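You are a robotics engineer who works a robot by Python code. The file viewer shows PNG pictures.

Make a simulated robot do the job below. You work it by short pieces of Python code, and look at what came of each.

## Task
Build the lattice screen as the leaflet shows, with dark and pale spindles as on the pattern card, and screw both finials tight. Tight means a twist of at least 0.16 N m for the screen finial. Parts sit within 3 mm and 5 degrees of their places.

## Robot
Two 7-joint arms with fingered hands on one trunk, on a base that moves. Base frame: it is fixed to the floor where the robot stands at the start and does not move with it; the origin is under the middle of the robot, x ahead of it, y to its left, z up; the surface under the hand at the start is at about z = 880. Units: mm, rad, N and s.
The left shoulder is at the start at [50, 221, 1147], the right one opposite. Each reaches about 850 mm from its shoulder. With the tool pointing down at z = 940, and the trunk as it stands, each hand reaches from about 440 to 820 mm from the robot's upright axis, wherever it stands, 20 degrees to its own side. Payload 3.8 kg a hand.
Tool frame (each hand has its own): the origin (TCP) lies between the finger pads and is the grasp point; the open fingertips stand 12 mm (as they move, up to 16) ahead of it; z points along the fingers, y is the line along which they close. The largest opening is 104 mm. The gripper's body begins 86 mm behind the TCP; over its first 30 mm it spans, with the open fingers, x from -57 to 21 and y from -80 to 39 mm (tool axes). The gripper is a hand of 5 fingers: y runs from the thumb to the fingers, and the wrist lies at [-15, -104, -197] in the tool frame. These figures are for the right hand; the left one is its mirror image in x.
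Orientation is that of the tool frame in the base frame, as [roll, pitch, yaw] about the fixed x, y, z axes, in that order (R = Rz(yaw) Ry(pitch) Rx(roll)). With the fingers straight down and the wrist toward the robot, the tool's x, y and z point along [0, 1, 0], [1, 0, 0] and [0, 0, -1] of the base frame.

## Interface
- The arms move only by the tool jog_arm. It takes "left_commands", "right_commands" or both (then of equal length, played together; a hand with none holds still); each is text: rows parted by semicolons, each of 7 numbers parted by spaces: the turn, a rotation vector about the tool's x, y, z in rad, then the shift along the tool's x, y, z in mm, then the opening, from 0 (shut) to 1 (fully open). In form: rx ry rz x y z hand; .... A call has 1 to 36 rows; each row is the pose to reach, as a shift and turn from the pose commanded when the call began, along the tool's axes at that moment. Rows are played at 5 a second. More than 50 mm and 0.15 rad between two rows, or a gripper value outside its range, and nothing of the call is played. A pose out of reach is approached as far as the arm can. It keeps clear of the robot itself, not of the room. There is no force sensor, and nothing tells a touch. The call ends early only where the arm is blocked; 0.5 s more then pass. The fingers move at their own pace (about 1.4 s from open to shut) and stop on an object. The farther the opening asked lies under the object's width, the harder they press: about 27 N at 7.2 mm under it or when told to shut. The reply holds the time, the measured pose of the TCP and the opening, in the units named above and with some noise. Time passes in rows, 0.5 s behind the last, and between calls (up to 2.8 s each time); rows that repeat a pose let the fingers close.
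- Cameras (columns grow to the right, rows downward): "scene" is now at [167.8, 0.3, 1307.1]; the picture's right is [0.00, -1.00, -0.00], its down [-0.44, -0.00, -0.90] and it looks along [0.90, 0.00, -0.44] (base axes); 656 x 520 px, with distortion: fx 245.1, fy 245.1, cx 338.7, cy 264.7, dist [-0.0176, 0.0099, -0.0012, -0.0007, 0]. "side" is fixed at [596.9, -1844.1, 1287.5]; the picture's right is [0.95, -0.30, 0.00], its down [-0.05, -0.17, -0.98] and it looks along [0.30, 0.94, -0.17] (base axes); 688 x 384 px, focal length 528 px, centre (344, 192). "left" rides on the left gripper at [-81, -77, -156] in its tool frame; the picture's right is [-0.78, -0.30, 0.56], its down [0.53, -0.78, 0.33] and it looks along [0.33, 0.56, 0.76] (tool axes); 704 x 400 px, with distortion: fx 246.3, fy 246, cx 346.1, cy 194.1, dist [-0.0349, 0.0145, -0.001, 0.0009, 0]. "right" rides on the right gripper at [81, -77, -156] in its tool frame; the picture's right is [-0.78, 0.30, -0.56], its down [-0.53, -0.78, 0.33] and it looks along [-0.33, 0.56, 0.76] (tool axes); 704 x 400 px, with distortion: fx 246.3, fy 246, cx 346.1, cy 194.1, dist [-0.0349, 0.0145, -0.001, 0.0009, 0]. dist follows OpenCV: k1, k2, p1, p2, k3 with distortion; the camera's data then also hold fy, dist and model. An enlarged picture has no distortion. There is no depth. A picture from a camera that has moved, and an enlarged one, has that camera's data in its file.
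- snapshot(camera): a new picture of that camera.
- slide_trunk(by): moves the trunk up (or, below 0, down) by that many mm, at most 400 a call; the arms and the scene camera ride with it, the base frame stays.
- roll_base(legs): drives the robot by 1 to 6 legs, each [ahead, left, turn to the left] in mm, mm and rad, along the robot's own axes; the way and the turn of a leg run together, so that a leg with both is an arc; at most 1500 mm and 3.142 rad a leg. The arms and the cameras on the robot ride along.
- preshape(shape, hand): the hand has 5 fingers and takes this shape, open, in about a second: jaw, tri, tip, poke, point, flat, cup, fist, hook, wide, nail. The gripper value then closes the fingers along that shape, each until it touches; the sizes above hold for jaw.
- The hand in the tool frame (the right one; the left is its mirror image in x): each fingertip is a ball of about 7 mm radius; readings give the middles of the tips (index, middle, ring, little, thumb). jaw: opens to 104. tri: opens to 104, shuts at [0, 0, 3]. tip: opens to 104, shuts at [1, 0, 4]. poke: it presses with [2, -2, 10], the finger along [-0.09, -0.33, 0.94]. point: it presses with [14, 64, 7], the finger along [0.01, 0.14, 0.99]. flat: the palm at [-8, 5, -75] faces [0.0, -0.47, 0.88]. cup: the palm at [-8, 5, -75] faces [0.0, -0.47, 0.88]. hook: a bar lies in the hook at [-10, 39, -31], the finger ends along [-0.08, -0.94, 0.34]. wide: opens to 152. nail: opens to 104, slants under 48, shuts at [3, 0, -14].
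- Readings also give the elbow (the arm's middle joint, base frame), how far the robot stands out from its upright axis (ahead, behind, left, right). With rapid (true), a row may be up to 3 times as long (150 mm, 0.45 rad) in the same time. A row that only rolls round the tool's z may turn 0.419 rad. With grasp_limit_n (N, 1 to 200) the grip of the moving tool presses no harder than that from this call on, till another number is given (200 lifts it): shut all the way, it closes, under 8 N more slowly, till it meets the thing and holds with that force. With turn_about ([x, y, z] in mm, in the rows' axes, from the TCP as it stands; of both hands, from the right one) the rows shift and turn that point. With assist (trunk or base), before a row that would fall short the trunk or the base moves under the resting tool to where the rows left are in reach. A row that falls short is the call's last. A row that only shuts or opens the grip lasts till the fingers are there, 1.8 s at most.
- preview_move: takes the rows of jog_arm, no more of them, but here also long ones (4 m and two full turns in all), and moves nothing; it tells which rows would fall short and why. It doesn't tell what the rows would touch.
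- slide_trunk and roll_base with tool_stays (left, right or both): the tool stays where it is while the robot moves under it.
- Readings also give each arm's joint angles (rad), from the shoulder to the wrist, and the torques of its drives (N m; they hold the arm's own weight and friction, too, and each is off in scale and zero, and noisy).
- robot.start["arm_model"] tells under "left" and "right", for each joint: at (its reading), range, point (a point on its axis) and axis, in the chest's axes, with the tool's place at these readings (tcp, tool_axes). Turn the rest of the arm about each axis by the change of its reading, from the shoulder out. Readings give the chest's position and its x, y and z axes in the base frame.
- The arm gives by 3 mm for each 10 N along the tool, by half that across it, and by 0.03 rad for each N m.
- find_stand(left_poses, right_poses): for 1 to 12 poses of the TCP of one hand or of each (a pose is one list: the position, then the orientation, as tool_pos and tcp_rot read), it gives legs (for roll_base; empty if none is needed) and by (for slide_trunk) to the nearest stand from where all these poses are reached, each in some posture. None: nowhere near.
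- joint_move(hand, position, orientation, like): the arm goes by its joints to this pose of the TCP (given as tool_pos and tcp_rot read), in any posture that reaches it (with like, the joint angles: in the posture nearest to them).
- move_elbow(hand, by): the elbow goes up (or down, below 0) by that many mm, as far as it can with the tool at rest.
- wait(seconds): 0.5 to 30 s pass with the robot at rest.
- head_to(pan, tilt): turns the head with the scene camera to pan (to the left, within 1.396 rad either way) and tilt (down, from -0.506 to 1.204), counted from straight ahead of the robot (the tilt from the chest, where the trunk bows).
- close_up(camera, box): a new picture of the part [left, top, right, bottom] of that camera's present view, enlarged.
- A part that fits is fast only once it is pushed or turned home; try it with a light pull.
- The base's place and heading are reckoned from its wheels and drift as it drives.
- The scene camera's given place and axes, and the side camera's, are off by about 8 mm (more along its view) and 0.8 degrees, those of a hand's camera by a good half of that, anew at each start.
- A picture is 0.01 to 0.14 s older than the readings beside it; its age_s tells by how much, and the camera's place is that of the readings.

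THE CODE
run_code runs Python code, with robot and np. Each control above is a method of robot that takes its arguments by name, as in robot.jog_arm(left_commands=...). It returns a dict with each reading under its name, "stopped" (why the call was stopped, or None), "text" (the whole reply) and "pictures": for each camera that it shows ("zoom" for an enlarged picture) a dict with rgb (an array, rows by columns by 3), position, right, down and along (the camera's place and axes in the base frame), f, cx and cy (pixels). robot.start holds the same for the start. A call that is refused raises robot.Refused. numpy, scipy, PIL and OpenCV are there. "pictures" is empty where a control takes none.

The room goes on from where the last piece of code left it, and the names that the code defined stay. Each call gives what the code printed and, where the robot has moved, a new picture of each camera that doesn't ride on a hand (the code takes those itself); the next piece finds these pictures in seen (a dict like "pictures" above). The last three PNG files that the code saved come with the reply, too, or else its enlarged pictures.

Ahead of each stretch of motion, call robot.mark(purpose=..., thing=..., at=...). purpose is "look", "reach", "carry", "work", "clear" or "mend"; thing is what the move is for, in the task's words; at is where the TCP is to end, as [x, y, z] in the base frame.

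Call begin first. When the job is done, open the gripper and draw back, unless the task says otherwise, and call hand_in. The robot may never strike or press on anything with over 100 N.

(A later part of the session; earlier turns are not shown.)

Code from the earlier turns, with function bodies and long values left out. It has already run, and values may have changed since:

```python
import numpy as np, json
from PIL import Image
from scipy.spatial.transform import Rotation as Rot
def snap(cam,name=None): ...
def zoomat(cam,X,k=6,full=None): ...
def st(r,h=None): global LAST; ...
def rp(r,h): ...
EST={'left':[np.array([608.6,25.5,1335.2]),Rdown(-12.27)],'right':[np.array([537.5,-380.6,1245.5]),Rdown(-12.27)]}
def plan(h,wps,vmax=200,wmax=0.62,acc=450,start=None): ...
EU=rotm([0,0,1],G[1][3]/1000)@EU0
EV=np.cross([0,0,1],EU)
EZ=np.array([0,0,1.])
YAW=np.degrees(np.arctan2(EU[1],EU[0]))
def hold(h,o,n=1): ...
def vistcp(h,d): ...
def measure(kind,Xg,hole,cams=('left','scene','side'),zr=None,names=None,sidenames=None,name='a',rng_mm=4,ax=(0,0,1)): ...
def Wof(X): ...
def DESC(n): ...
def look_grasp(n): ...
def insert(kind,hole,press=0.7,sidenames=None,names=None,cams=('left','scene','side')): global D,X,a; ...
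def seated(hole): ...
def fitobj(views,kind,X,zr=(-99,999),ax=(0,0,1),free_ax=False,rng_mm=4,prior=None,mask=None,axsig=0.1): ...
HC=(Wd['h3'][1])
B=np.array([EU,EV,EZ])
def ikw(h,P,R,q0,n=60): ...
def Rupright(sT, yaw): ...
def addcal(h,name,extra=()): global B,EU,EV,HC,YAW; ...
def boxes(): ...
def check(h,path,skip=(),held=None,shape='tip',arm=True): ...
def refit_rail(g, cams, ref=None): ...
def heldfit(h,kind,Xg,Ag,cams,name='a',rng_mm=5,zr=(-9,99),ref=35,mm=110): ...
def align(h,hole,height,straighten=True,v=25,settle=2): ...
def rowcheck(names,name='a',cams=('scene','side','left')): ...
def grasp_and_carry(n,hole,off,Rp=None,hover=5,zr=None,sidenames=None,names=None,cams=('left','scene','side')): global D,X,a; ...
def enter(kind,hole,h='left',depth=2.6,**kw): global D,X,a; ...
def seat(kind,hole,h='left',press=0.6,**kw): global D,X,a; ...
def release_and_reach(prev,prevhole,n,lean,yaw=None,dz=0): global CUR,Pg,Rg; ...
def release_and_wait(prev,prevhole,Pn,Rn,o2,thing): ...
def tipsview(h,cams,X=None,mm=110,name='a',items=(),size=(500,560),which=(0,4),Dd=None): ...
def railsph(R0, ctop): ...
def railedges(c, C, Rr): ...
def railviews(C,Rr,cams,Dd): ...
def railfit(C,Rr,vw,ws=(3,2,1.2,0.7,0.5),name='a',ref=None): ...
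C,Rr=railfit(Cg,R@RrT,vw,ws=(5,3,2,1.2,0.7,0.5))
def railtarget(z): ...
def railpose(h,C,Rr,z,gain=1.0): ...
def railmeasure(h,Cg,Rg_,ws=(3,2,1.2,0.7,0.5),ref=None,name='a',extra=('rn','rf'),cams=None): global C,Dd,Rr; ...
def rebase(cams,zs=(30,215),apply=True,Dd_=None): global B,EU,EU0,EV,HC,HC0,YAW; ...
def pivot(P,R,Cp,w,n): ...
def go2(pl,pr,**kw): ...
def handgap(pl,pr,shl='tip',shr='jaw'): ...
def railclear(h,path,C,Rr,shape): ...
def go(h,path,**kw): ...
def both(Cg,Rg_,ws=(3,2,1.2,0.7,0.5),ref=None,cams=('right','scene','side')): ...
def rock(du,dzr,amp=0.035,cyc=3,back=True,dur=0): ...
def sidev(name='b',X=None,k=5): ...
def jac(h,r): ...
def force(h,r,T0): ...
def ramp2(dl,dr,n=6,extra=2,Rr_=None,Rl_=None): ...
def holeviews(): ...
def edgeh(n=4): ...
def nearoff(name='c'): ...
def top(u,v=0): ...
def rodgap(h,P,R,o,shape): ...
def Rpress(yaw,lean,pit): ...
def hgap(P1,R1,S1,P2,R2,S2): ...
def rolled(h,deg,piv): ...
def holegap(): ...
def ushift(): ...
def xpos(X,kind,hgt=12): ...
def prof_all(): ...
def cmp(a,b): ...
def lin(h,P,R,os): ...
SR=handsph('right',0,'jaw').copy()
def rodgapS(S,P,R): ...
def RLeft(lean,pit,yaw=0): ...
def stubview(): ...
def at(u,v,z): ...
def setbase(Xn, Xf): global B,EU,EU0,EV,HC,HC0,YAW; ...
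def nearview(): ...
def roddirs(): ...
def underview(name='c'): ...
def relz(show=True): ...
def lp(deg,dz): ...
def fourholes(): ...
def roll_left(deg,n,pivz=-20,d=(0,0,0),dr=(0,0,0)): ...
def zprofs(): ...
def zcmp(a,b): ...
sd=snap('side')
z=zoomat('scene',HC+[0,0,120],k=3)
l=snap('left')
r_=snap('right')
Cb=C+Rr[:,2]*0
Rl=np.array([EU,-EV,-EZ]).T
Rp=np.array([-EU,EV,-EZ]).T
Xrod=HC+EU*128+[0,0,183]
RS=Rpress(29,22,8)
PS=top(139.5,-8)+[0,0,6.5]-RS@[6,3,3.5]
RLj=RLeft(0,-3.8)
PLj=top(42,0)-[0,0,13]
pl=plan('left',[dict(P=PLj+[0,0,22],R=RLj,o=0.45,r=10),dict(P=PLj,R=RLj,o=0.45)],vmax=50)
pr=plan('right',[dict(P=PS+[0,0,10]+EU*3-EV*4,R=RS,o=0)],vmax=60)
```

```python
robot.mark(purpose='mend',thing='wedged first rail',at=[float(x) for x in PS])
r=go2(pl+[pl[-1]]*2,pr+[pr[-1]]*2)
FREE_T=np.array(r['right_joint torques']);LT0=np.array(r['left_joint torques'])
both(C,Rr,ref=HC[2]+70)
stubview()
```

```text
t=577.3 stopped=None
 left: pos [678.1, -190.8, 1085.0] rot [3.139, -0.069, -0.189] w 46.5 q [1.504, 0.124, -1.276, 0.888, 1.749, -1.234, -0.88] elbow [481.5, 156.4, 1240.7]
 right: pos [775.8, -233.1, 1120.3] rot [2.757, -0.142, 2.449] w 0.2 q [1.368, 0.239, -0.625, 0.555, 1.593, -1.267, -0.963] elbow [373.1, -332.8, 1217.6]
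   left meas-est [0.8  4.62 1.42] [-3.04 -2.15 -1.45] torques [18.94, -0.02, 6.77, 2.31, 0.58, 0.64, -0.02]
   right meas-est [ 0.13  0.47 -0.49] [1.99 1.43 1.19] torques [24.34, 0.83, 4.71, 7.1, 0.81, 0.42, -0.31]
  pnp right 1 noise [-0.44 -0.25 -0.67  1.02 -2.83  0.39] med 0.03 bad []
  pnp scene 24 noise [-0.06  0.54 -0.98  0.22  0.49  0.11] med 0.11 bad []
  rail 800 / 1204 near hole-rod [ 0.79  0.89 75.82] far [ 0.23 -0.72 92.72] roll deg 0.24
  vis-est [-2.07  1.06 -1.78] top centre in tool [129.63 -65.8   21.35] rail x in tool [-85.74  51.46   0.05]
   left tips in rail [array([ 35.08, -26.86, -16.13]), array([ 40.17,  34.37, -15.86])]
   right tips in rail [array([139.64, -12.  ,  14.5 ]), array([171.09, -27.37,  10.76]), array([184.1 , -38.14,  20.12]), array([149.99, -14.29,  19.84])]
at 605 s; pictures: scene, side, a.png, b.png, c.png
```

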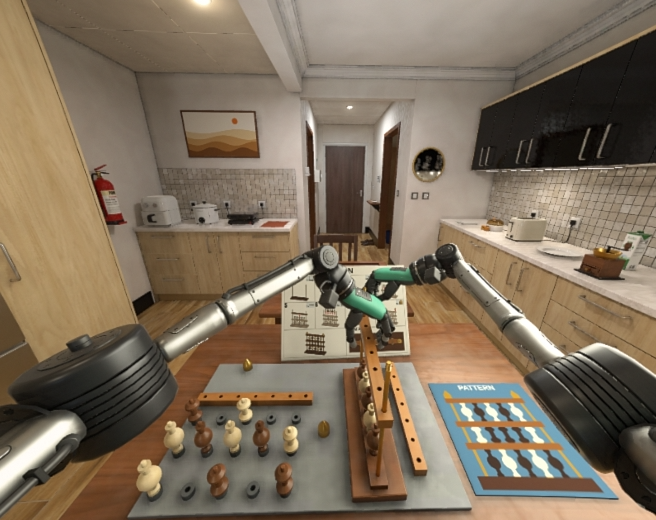

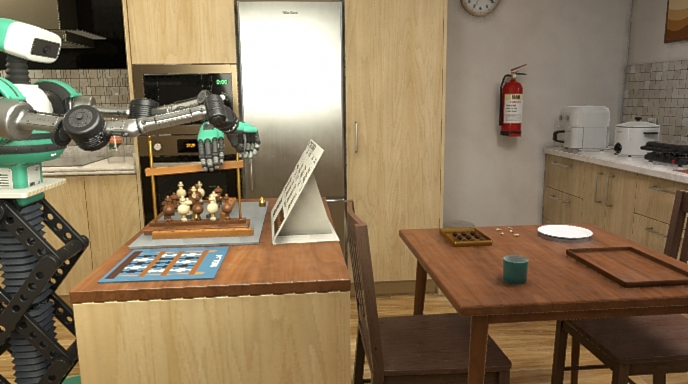

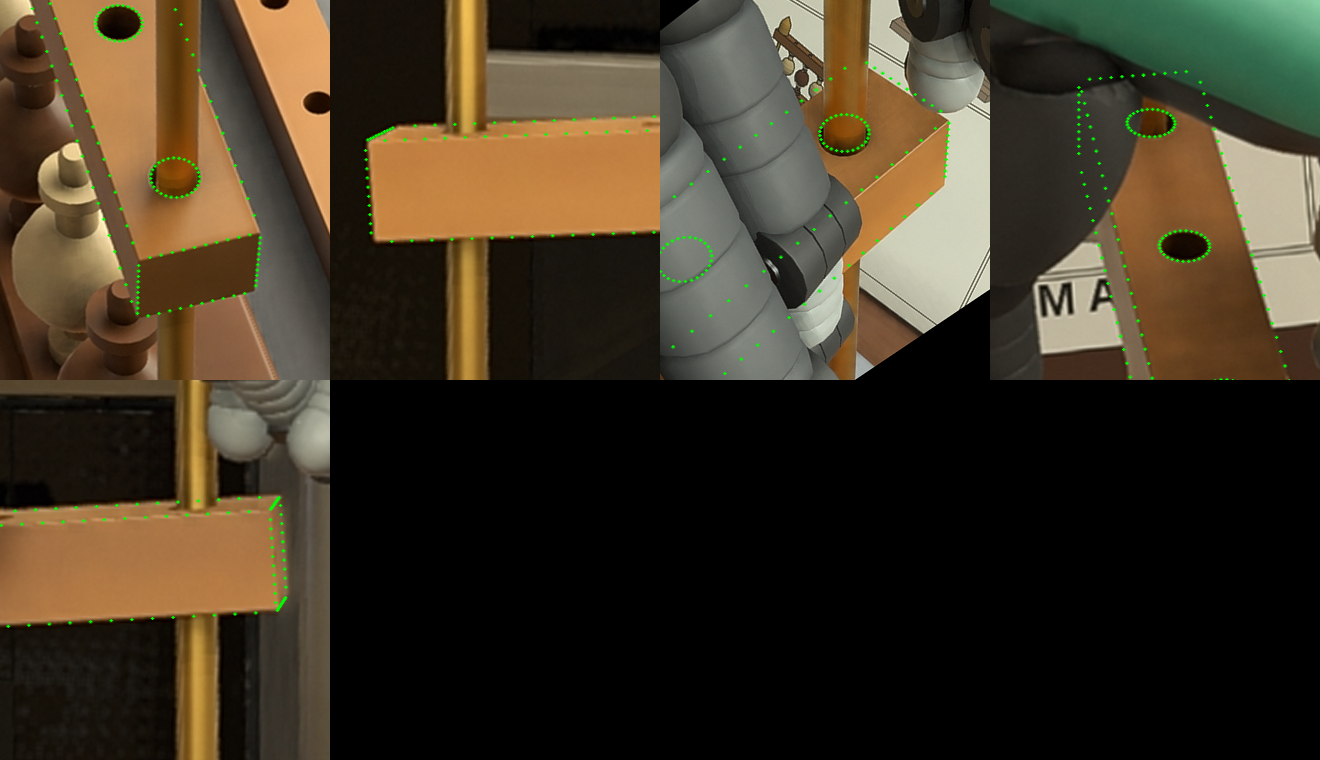

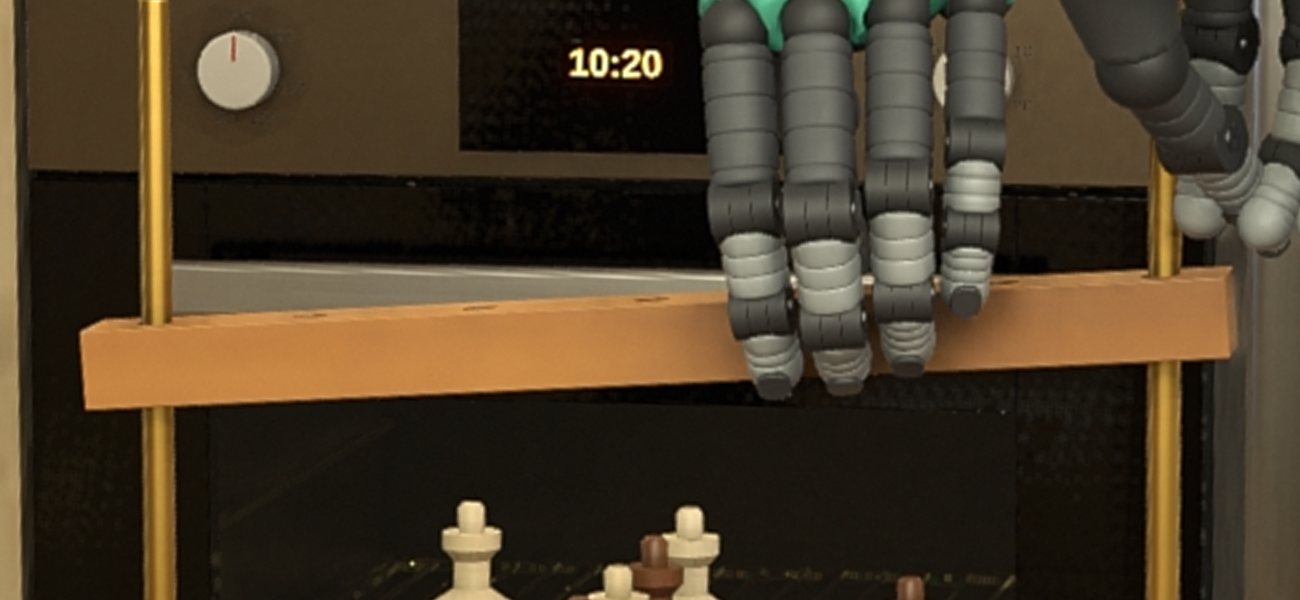

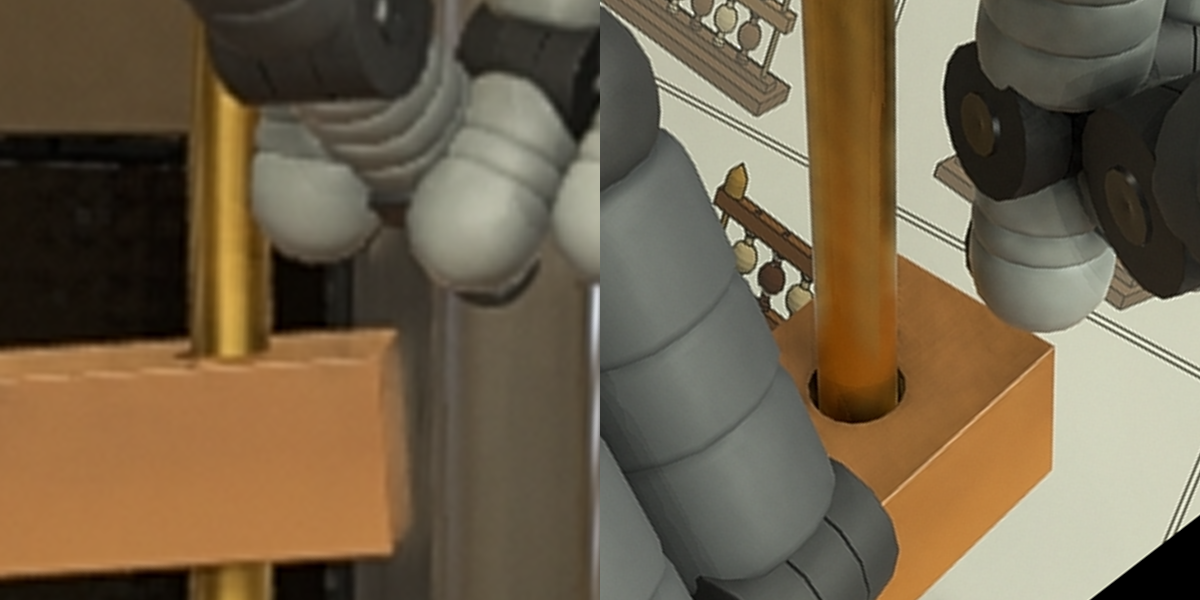

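```python
EST['left']=[rp(r,'left')[0],EST['left'][1]]
Pl,Rl_=EST['left'];Pr,Rr_=EST['right']
Pl1=Pl-EV*3.75;Pr1=Pr+EU*0.7+EV*4.5-EZ*7
pl=[(Pl+(Pl1-Pl)*min(1,(i+1)/2),Rl_,o) for i,o in enumerate([0.40,0.34,0.28,0.22,0.16,0.1,0.1,0.1,0.1,0.1,0.1,0.1,0.1])]
pr=[(Pr+(Pr1-Pr)*np.array([1,1,0.5])*f,Rr_,0) for f in(0.6,1)]+[(Pr1-EZ*d,Rr_,0) for d in(0,4,8,12,16,20,24,27,30,30,30)]
robot.mark(purpose='mend',thing='wedged first rail',at=[float(x) for x in Pr1-EZ*10])
r=go2(pl,pr,grasp_limit_n=200);force('right',r,FREE_T);force('left',r,LT0);print(r['left_fingertips'],r['right_fingertips'])
both(C,Rr,ref=HC[2]+70);stubview()
```

```text
t=609.1 stopped=None
 left: pos [673.4, -196.9, 1086.5] rot [3.14, -0.074, -0.191] w 15.9 q [1.504, 0.105, -1.274, 0.869, 1.745, -1.234, -0.888] elbow [482.7, 154.0, 1245.1]
 right: pos [777.3, -228.6, 1109.3] rot [2.721, -0.133, 2.454] w 0.2 q [1.34, 0.223, -0.599, 0.534, 1.602, -1.237, -1.016] elbow [370.3, -330.3, 1213.3]
   left meas-est [-4.   -2.42  1.5 ] [-3.01 -7.24 -3.39] torques [20.82, 0.22, 7.4, 2.5, 0.83, 0.29, 0.23]
   right meas-est [ 0.1   0.68 25.51] [ 23.74 -28.22   1.3 ] torques [-4.7, 0.52, -8.59, -4.19, -3.91, -1.98, -0.68]
right F u,v,z -1.9 3.3 -42.9
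left F u,v,z -1.8 1.8 3.6
[[-4.8, 13.0, 3.4], [11.7, 14.0, 3.4], [27.3, 14.5, 1.0], [42.2, 11.0, -12.6], [0.8, -19.7, 2.2]] [[6.2, 1.9, 3.1], [-11.2, 3.8, 3.8], [-27.9, 4.2, 0.9], [-42.3, 5.5, -11.9], [-0.2, 7.6, -1.9]]
  pnp right 1 noise [-0.42 -0.93 -0.9   2.58 -3.39  2.31] med 0.04 bad []
  pnp scene 24 noise [-0.11  0.42 -0.91  0.06  0.49  0.  ] med 0.11 bad []
  rail 882 / 1264 near hole-rod [ 1.    0.94 75.98] far [ 0.49  1.11 92.23] roll deg 4.29
  vis-est [-1.66 -0.05 24.74] top centre in tool [130.77 -64.66   7.37] rail x in tool [-85.96  51.02   2.8 ]
   left tips in rail [array([ 33.09, -15.76, -12.66]), array([ 38.87,  16.9 , -13.93])]
   right tips in rail [array([140.93,  -8.81,   5.5 ]), array([171.35, -24.33,   3.  ]), array([184.03, -34.75,  13.17]), array([149.2 ,  -9.09,  10.97])]
at 609 s; pictures: scene, side, a.png, b.png, c.png
```

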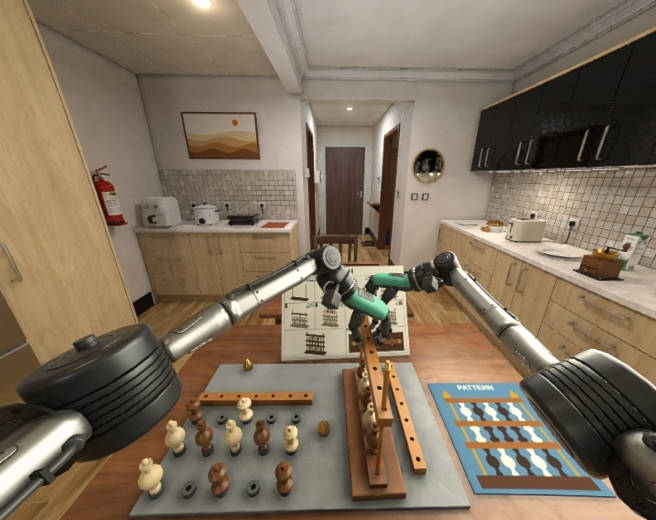

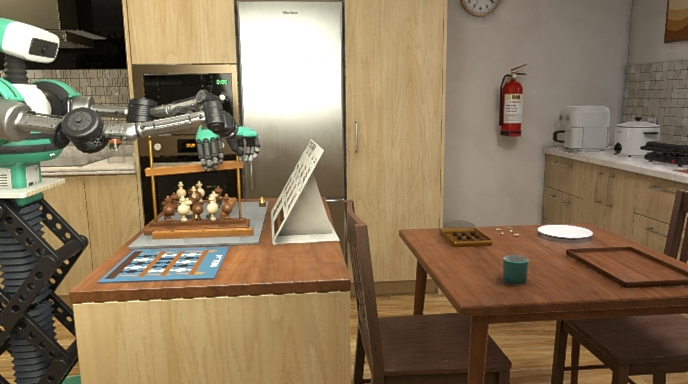

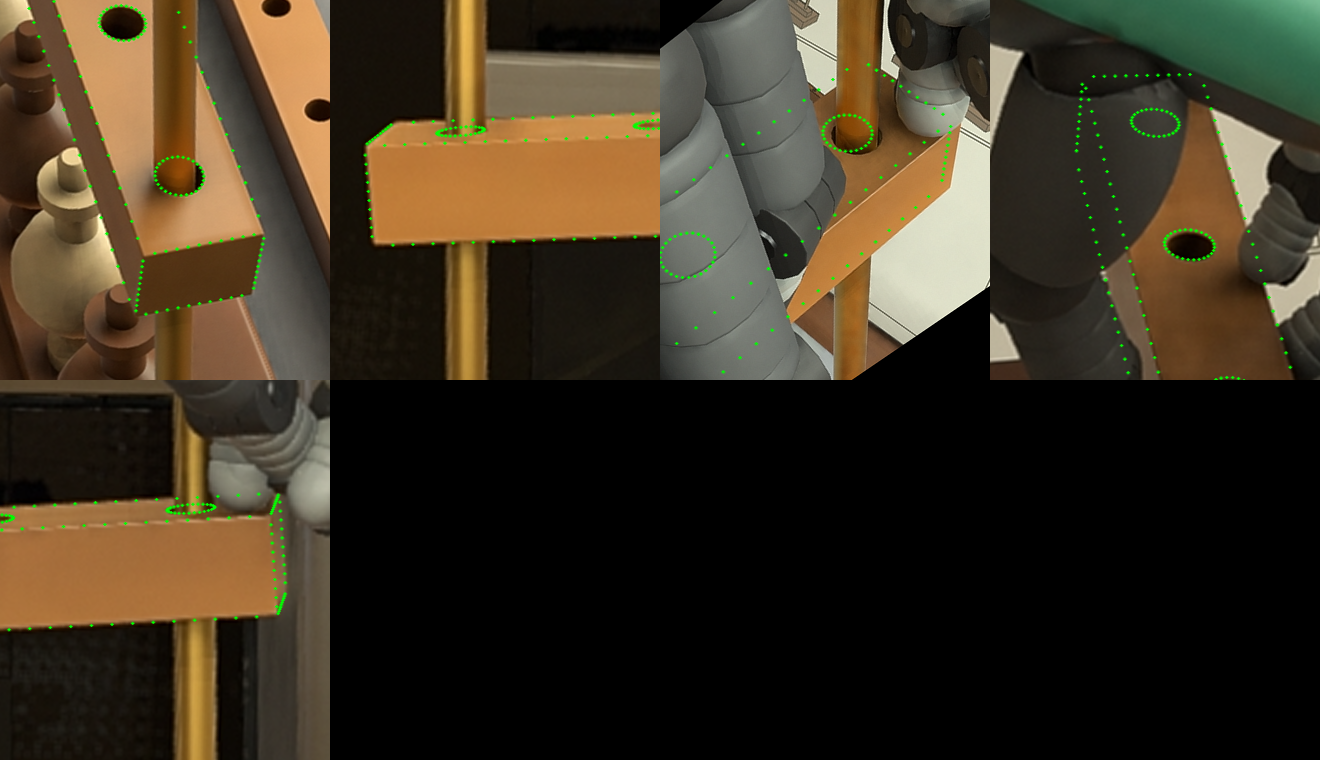

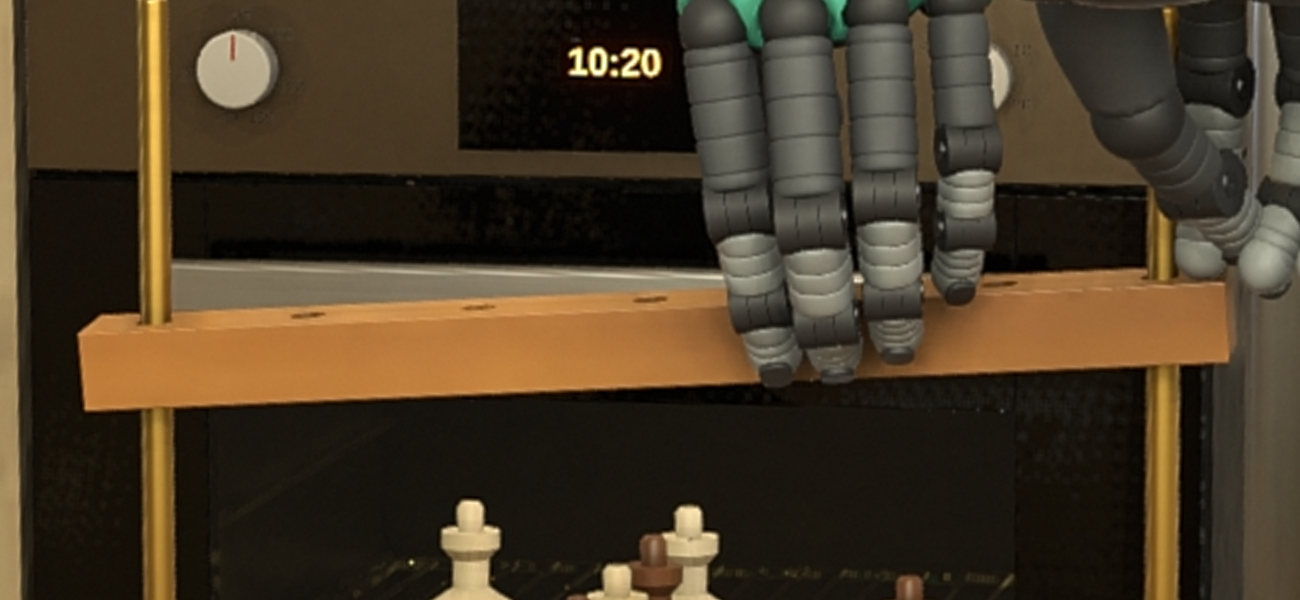

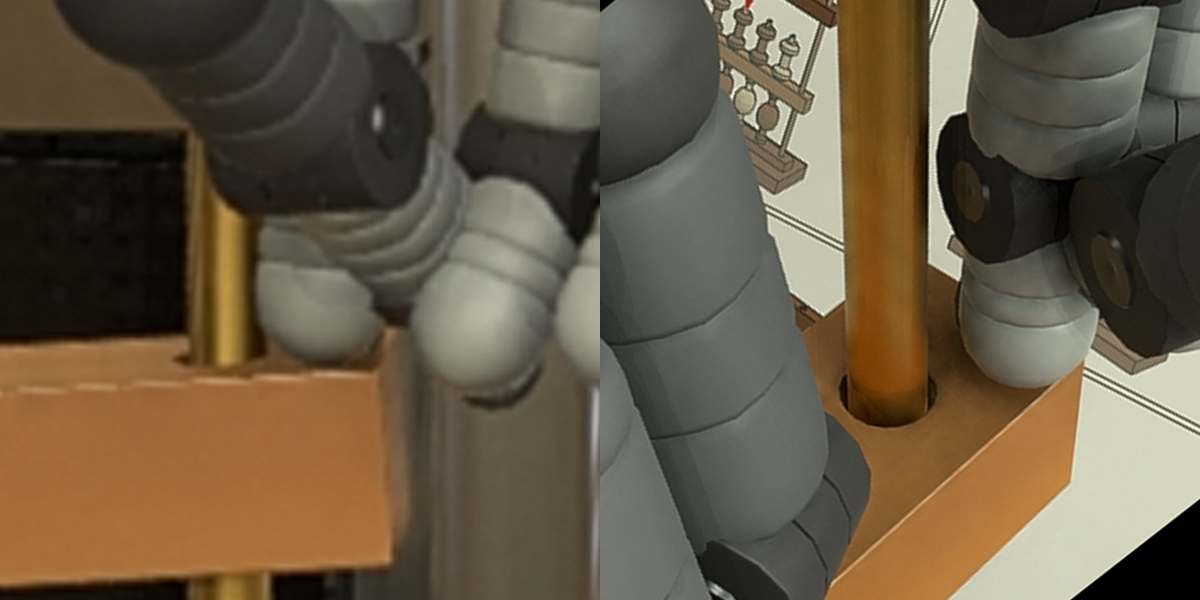

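```python
def rollpose(P,R,deg,piv):
    Q=Rot.from_rotvec(Rr[:,0]*np.radians(deg)).as_matrix();return piv+Q@(P-piv),Q@R
PL0,RL0=EST['left'][0].copy(),EST['left'][1].copy();PIV=PL0+[0,0,2]
PR0,RR0=EST['right'][0].copy(),EST['right'][1].copy()
for d in(-14,8):
    P,R=rollpose(PL0,RL0,d,PIV);print(ikw('left',P-EZ*12,R,np.array(LAST['left_joint angles'])));handgap([(P,R,0.15)],[(rp(r,'right')[0],RR0,0)],'jaw','jaw')
pl=[]
for d,z in((-3,3),(-6,6),(-9,9),(-12,10),(-12,10),(-12,10)):
    P,R=rollpose(PL0,RL0,d,PIV);pl.append((P-EZ*z,R,0.0))
r=go2(pl,hold('right',0,len(pl)));force('right',r,FREE_T);force('left',r,LT0);print(r['left_fingertips'],r['right_fingertips'])
both(C,Rr,ref=HC[2]+70);stubview()
```

```text
(array([ 1.27,  0.15, -0.96,  0.95,  1.65, -1.21, -1.01]), 0.0, 0.55, array([ 473.56,  174.55, 1185.45]))
  hand gap (30.4, 0, (np.int64(45), np.int64(16)))
(array([ 1.5 , -0.02, -1.23,  0.72,  1.58, -1.33, -0.88]), 0.0, 0.39, array([ 471.45,  120.99, 1245.38]))
  hand gap (21.1, 0, (np.int64(48), np.int64(17)))
t=610.4 stopped=None
 left: pos [675.4, -195.7, 1086.2] rot [2.936, -0.079, -0.193] w 15.1 q [1.395, 0.197, -1.168, 0.96, 1.817, -1.145, -0.984] elbow [485.1, 182.0, 1213.7]
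 right: pos [777.0, -228.6, 1109.7] rot [2.723, -0.131, 2.449] w 0.2 q [1.344, 0.22, -0.599, 0.525, 1.602, -1.236, -1.021] elbow [371.7, -326.1, 1212.9]
   left meas-est [-1.92 -0.81 11.16] [  1.46 -12.95  -5.62] torques [12.67, -0.49, 2.54, 1.81, -0.05, -0.13, 0.18]
   right meas-est [-0.2   0.68 25.91] [ 20.87 -28.56  -3.4 ] torques [-3.94, -2.02, -8.2, -3.76, -3.57, -2.23, -0.63]
right F u,v,z -2.0 6.6 -42.0
left F u,v,z -1.6 -1.4 -10.6
[[-7.4, 14.4, 4.0], [10.8, 14.2, 4.3], [27.0, 15.9, 0.5], [42.6, 12.5, -11.8], [-0.1, -19.2, 2.5]] [[6.2, 1.9, 3.1], [-11.2, 3.8, 3.8], [-27.9, 4.2, 0.9], [-42.3, 5.5, -11.9], [-0.2, 7.6, -1.9]]
  pnp right 1 noise [-0.32 -0.37 -0.57  1.18 -2.26  0.81] med 0.02 bad []
  pnp scene 24 noise [-0.22  0.32 -0.92  0.    0.7   0.06] med 0.11 bad []
  rail 709 / 1166 near hole-rod [ 1.01  0.98 75.97] far [ 0.5  -0.51 92.08] roll deg -0.08
  vis-est [-1.66  0.68 24.89] top centre in tool [130.61 -64.72   7.25] rail x in tool [-86.23  50.57   2.76]
   left tips in rail [array([ 30.15, -15.76, -12.62]), array([ 37.51,  17.46, -17.77])]
   right tips in rail [array([140.85,  -8.32,   5.04]), array([171.35, -23.47,   1.45]), array([184.08, -34.54,  10.85]), array([149.11,  -8.97,  10.49])]
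at 610 s; pictures: scene, side, a.png, b.png, c.png
```

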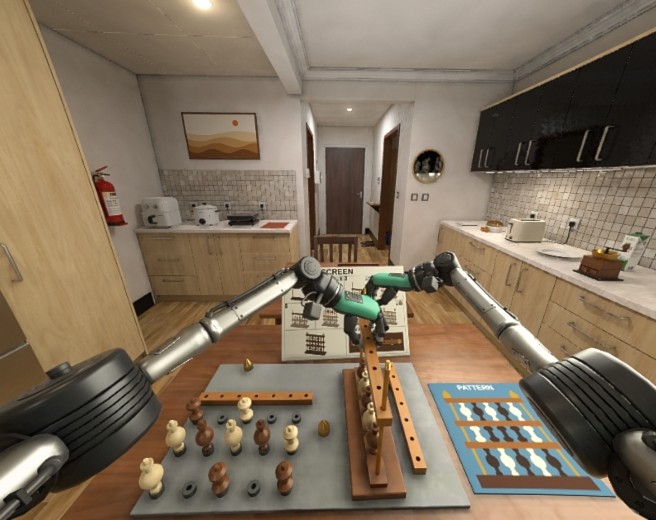

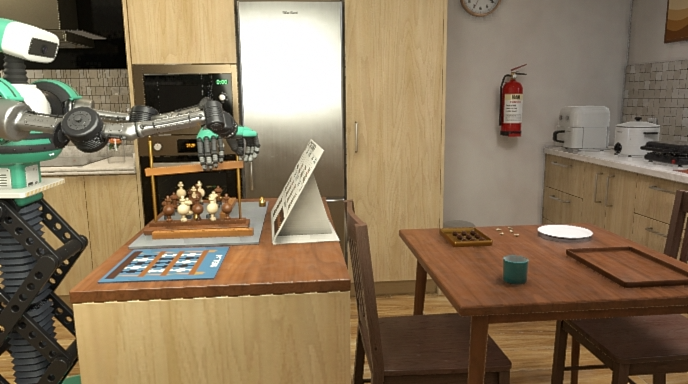

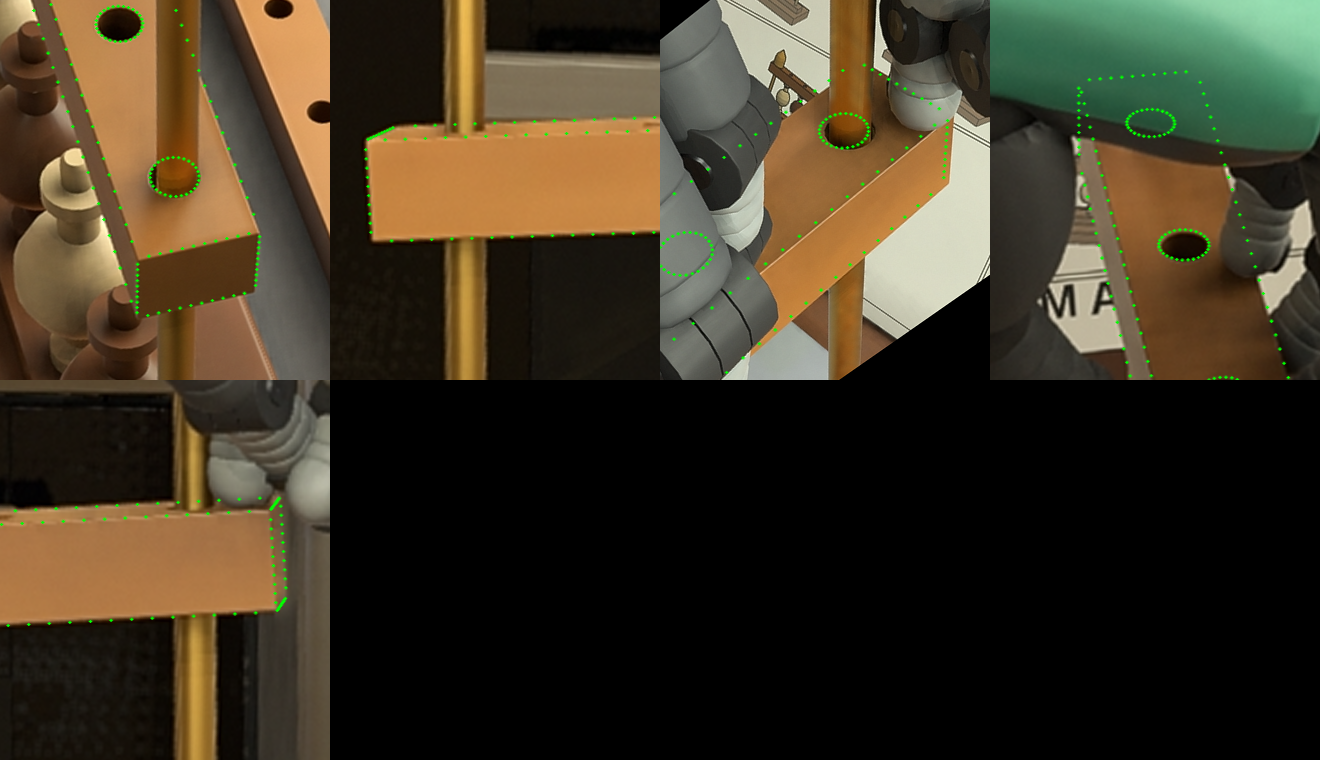

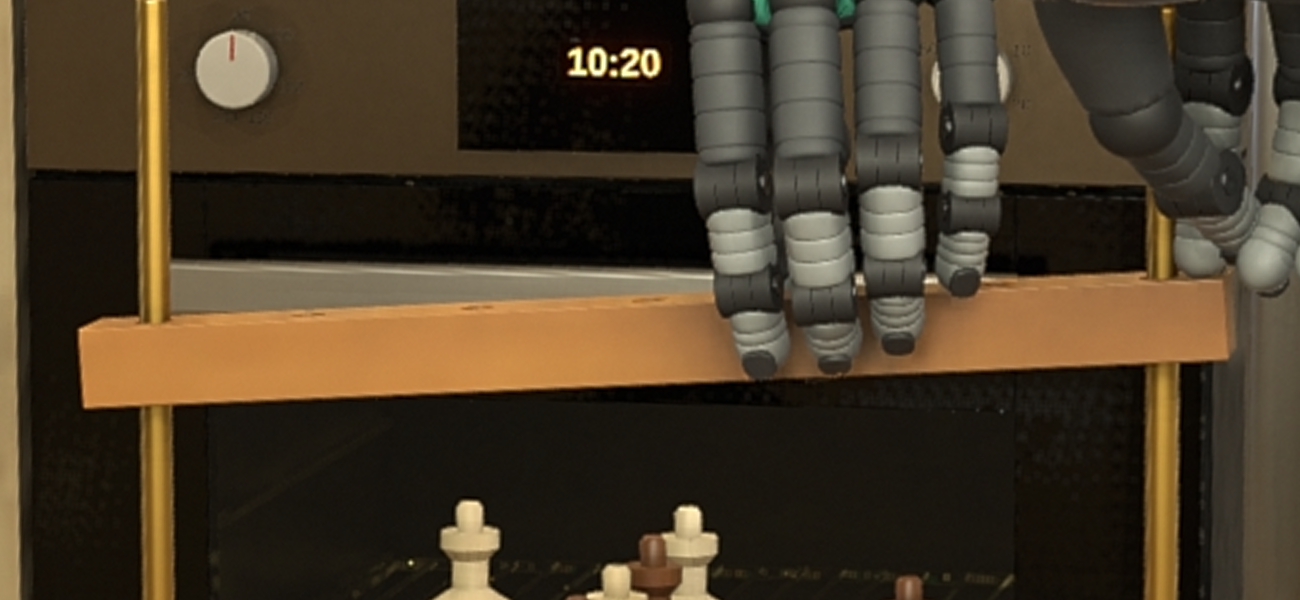

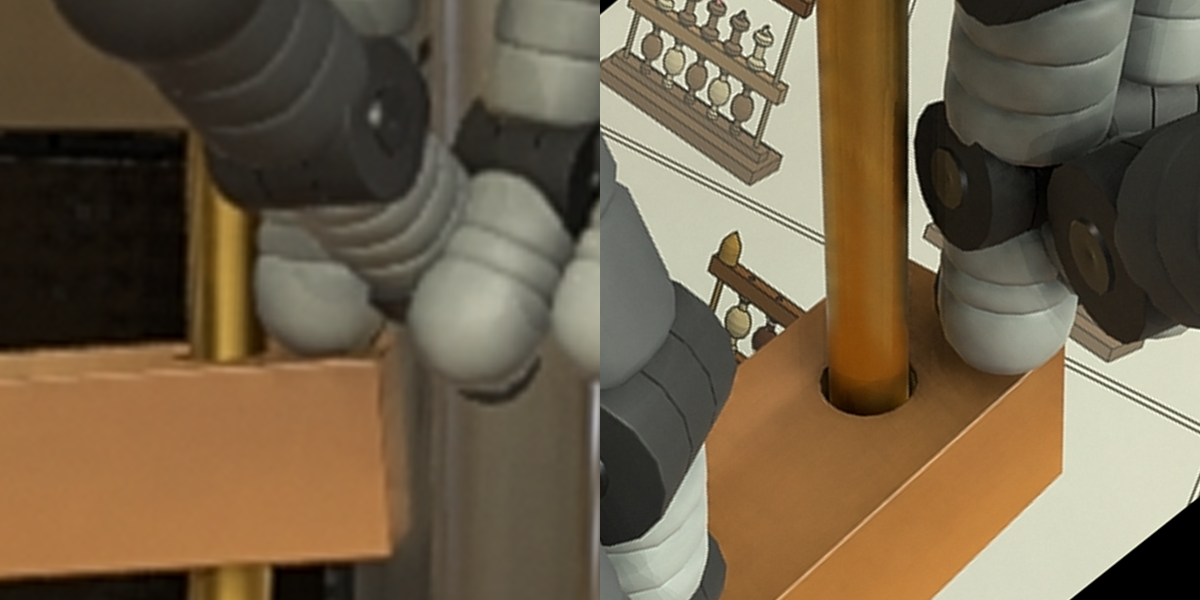

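```python
def wig(seq):
    pl=[]
    for d,z in seq:
        P,R=rollpose(PL0,RL0,d,PIV);pl.append((P-EZ*z,R,0.0))
    r=go2(pl,hold('right',0,len(pl)));force('right',r,FREE_T);force('left',r,LT0);print(r['left_fingertips'],r['right_fingertips']);return r
cyc=[-9,-3,3,4,-1,-7,-13,-14]
seq=[(d,min(18,12+2*i)) for i,d in enumerate(cyc*3)]+[(-13,18)]
r=wig(seq)
both(C,Rr,ref=HC[2]+70);stubview()
```

```text
t=615.7 stopped=None
 left: pos [677.1, -197.0, 1068.6] rot [2.918, -0.065, -0.185] w 14.8 q [1.372, 0.215, -1.192, 0.974, 1.852, -1.107, -1.0] elbow [485.2, 183.9, 1206.9]
 right: pos [776.7, -229.2, 1083.8] rot [2.759, -0.14, 2.445] w 0.2 q [1.321, 0.216, -0.613, 0.518, 1.587, -1.229, -1.026] elbow [371.5, -326.4, 1202.6]
   left meas-est [-0.21 -2.08  1.55] [ 3.29 -0.52  2.31] torques [19.82, 0.32, 7.19, 2.56, 0.4, 1.51, -0.08]
   right meas-est [-0.5   0.08  0.01] [-0.81  1.16 -2.53] torques [23.85, -0.1, 4.05, 7.49, 0.83, 0.37, -0.19]
right F u,v,z -0.2 1.5 -0.8
left F u,v,z 2.1 -0.8 0.8
[[-9.1, 12.7, 4.2], [10.8, 14.2, 4.3], [28.9, 14.3, 0.9], [42.7, 7.9, -12.8], [-0.1, -19.2, 2.5]] [[6.3, 0.9, 3.2], [-11.2, 3.8, 3.8], [-27.9, 4.2, 0.9], [-42.3, 5.5, -11.9], [-0.2, 7.6, -1.9]]
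  pnp right 1 noise [-0.48 -0.5  -0.86  1.73 -3.28  0.94] med 0.04 bad []
  pnp scene 24 noise [-0.2   0.47 -1.71  0.14  0.55  0.23] med 0.12 bad []
  rail 174 / 522 near hole-rod [ 2.27  0.97 72.31] far [ 1.36  1.18 93.89] roll deg -0.08
  vis-est [-0.9  -0.13 -0.  ] top centre in tool [134.34 -55.72 -10.83] rail x in tool [-85.02  52.62  -1.45]
   left tips in rail [array([ 29.26, -15.19, -29.59]), array([ 38.07,  16.31, -35.16])]
   right tips in rail [array([138.46, -11.43, -22.28]), array([169.31, -26.13, -26.52]), array([182.42, -37.02, -17.44]), array([147.58, -11.27, -16.82])]
at 616 s; pictures: scene, side, a.png, b.png, c.png
```

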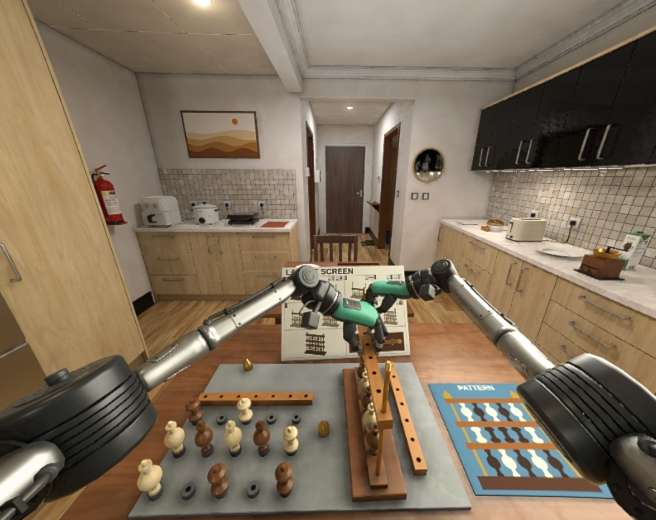

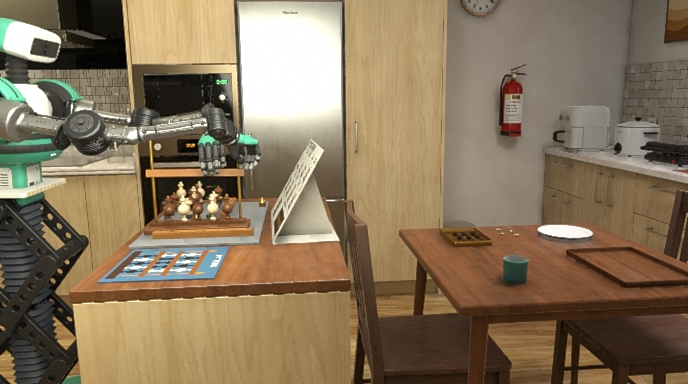

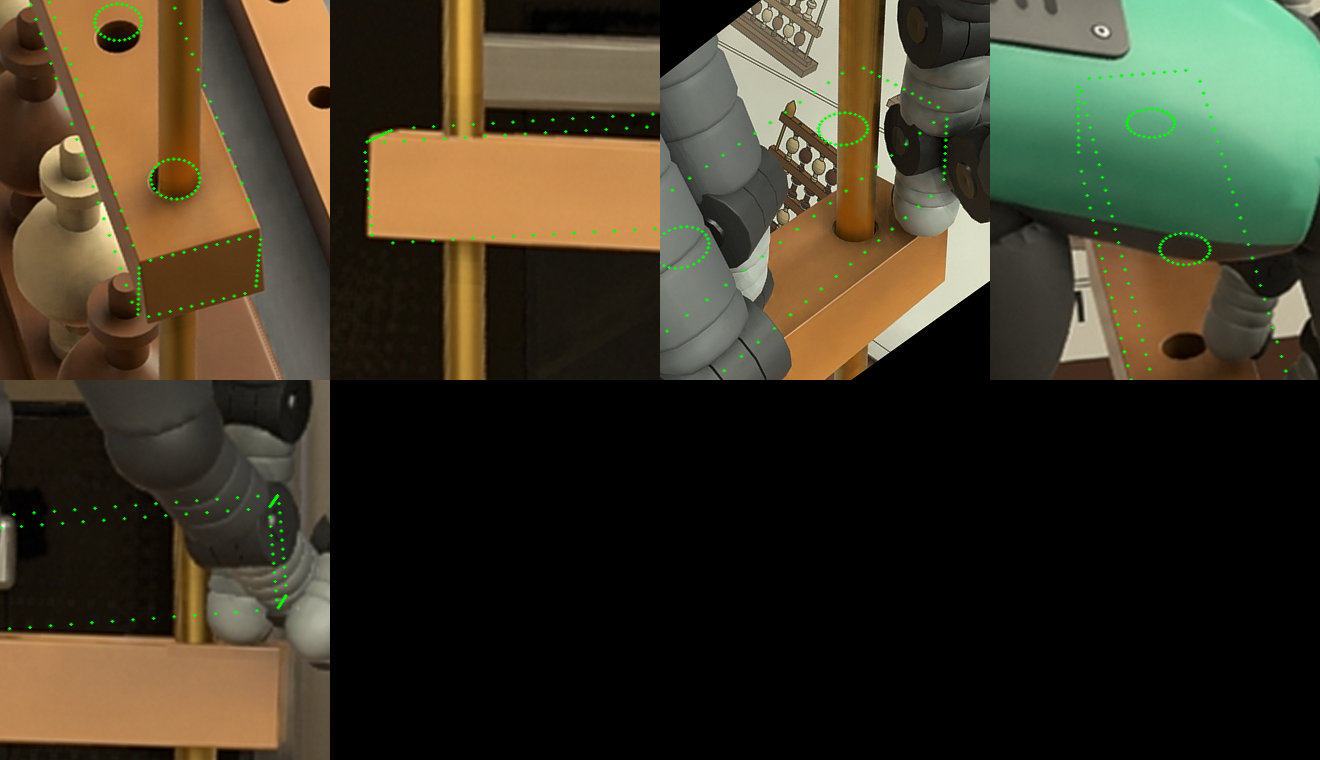

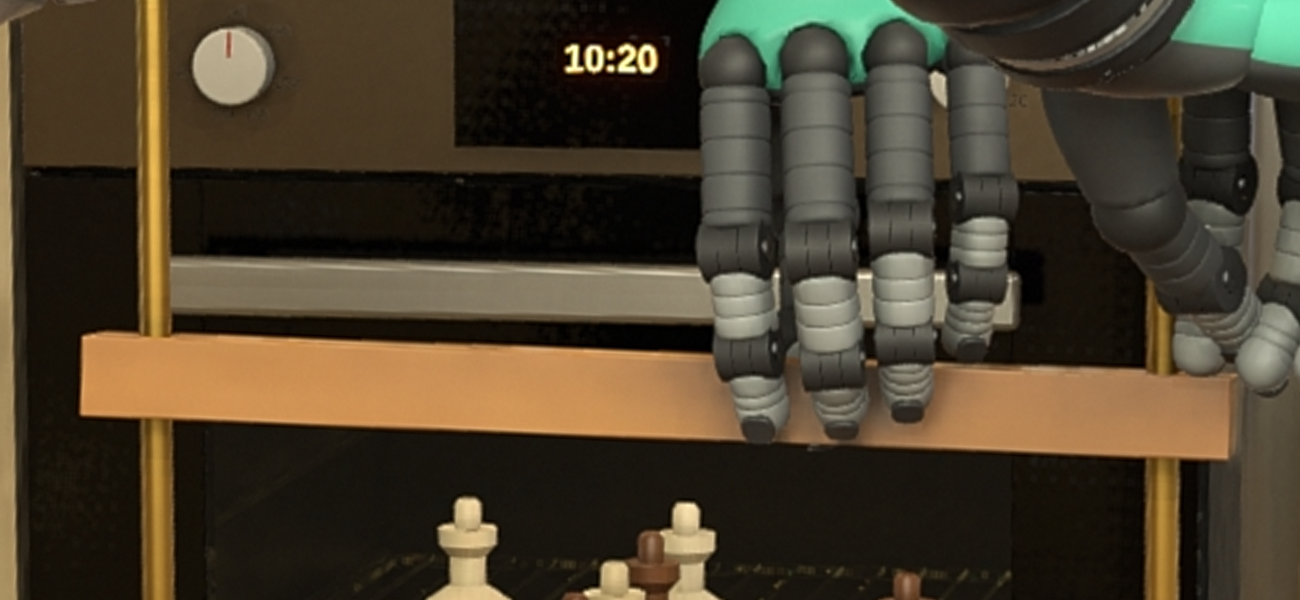

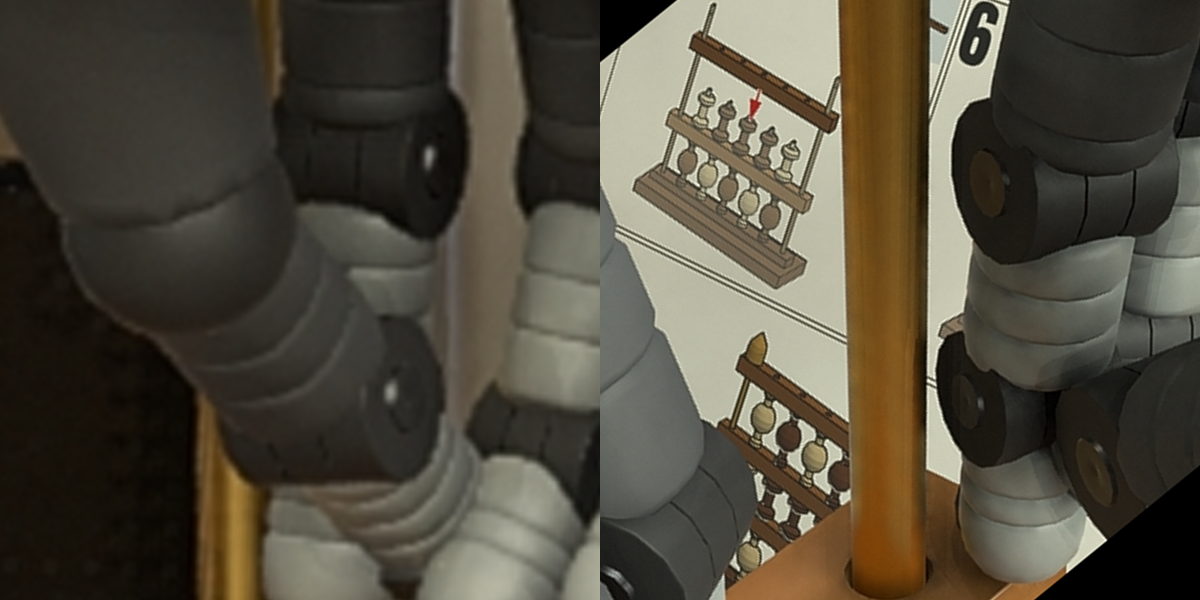

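```python
Cg=HC+[0,0,70+20+69];Rg_=Rot.from_rotvec(EV*np.radians(1.8)).as_matrix()@Rot.from_rotvec(EU*np.radians(-3)).as_matrix()@B.T
both(Cg,Rg_,ws=(5,3,2,1.2,0.7,0.5),ref=HC[2]+70)
```

```text
pnp right 1 noise [-0.48 -0.49 -0.86  1.73 -3.28  0.93] med 0.04 bad []
  pnp scene 24 noise [-0.21  0.46 -1.71  0.14  0.55  0.23] med 0.12 bad []
  rail 526 / 792 near hole-rod [ 0.66 -0.43 71.45] far [ 0.63 -0.37 67.21] roll deg -3.94
  vis-est [-0.9  -0.13 -0.  ] top centre in tool [131.57 -60.46   1.8 ] rail x in tool [-86.8   49.03   7.82]
   left tips in rail [array([ 31.04, -14.18, -13.74]), array([ 40.35,  17.57, -16.27])]
   right tips in rail [array([138.94, -11.6 ,   4.75]), array([170.06, -26.19,   2.65]), array([182.2 , -37.74,  12.25]), array([147.47, -11.87,  11.1 ])]
at 616 s; pictures: a.png, b.png
```

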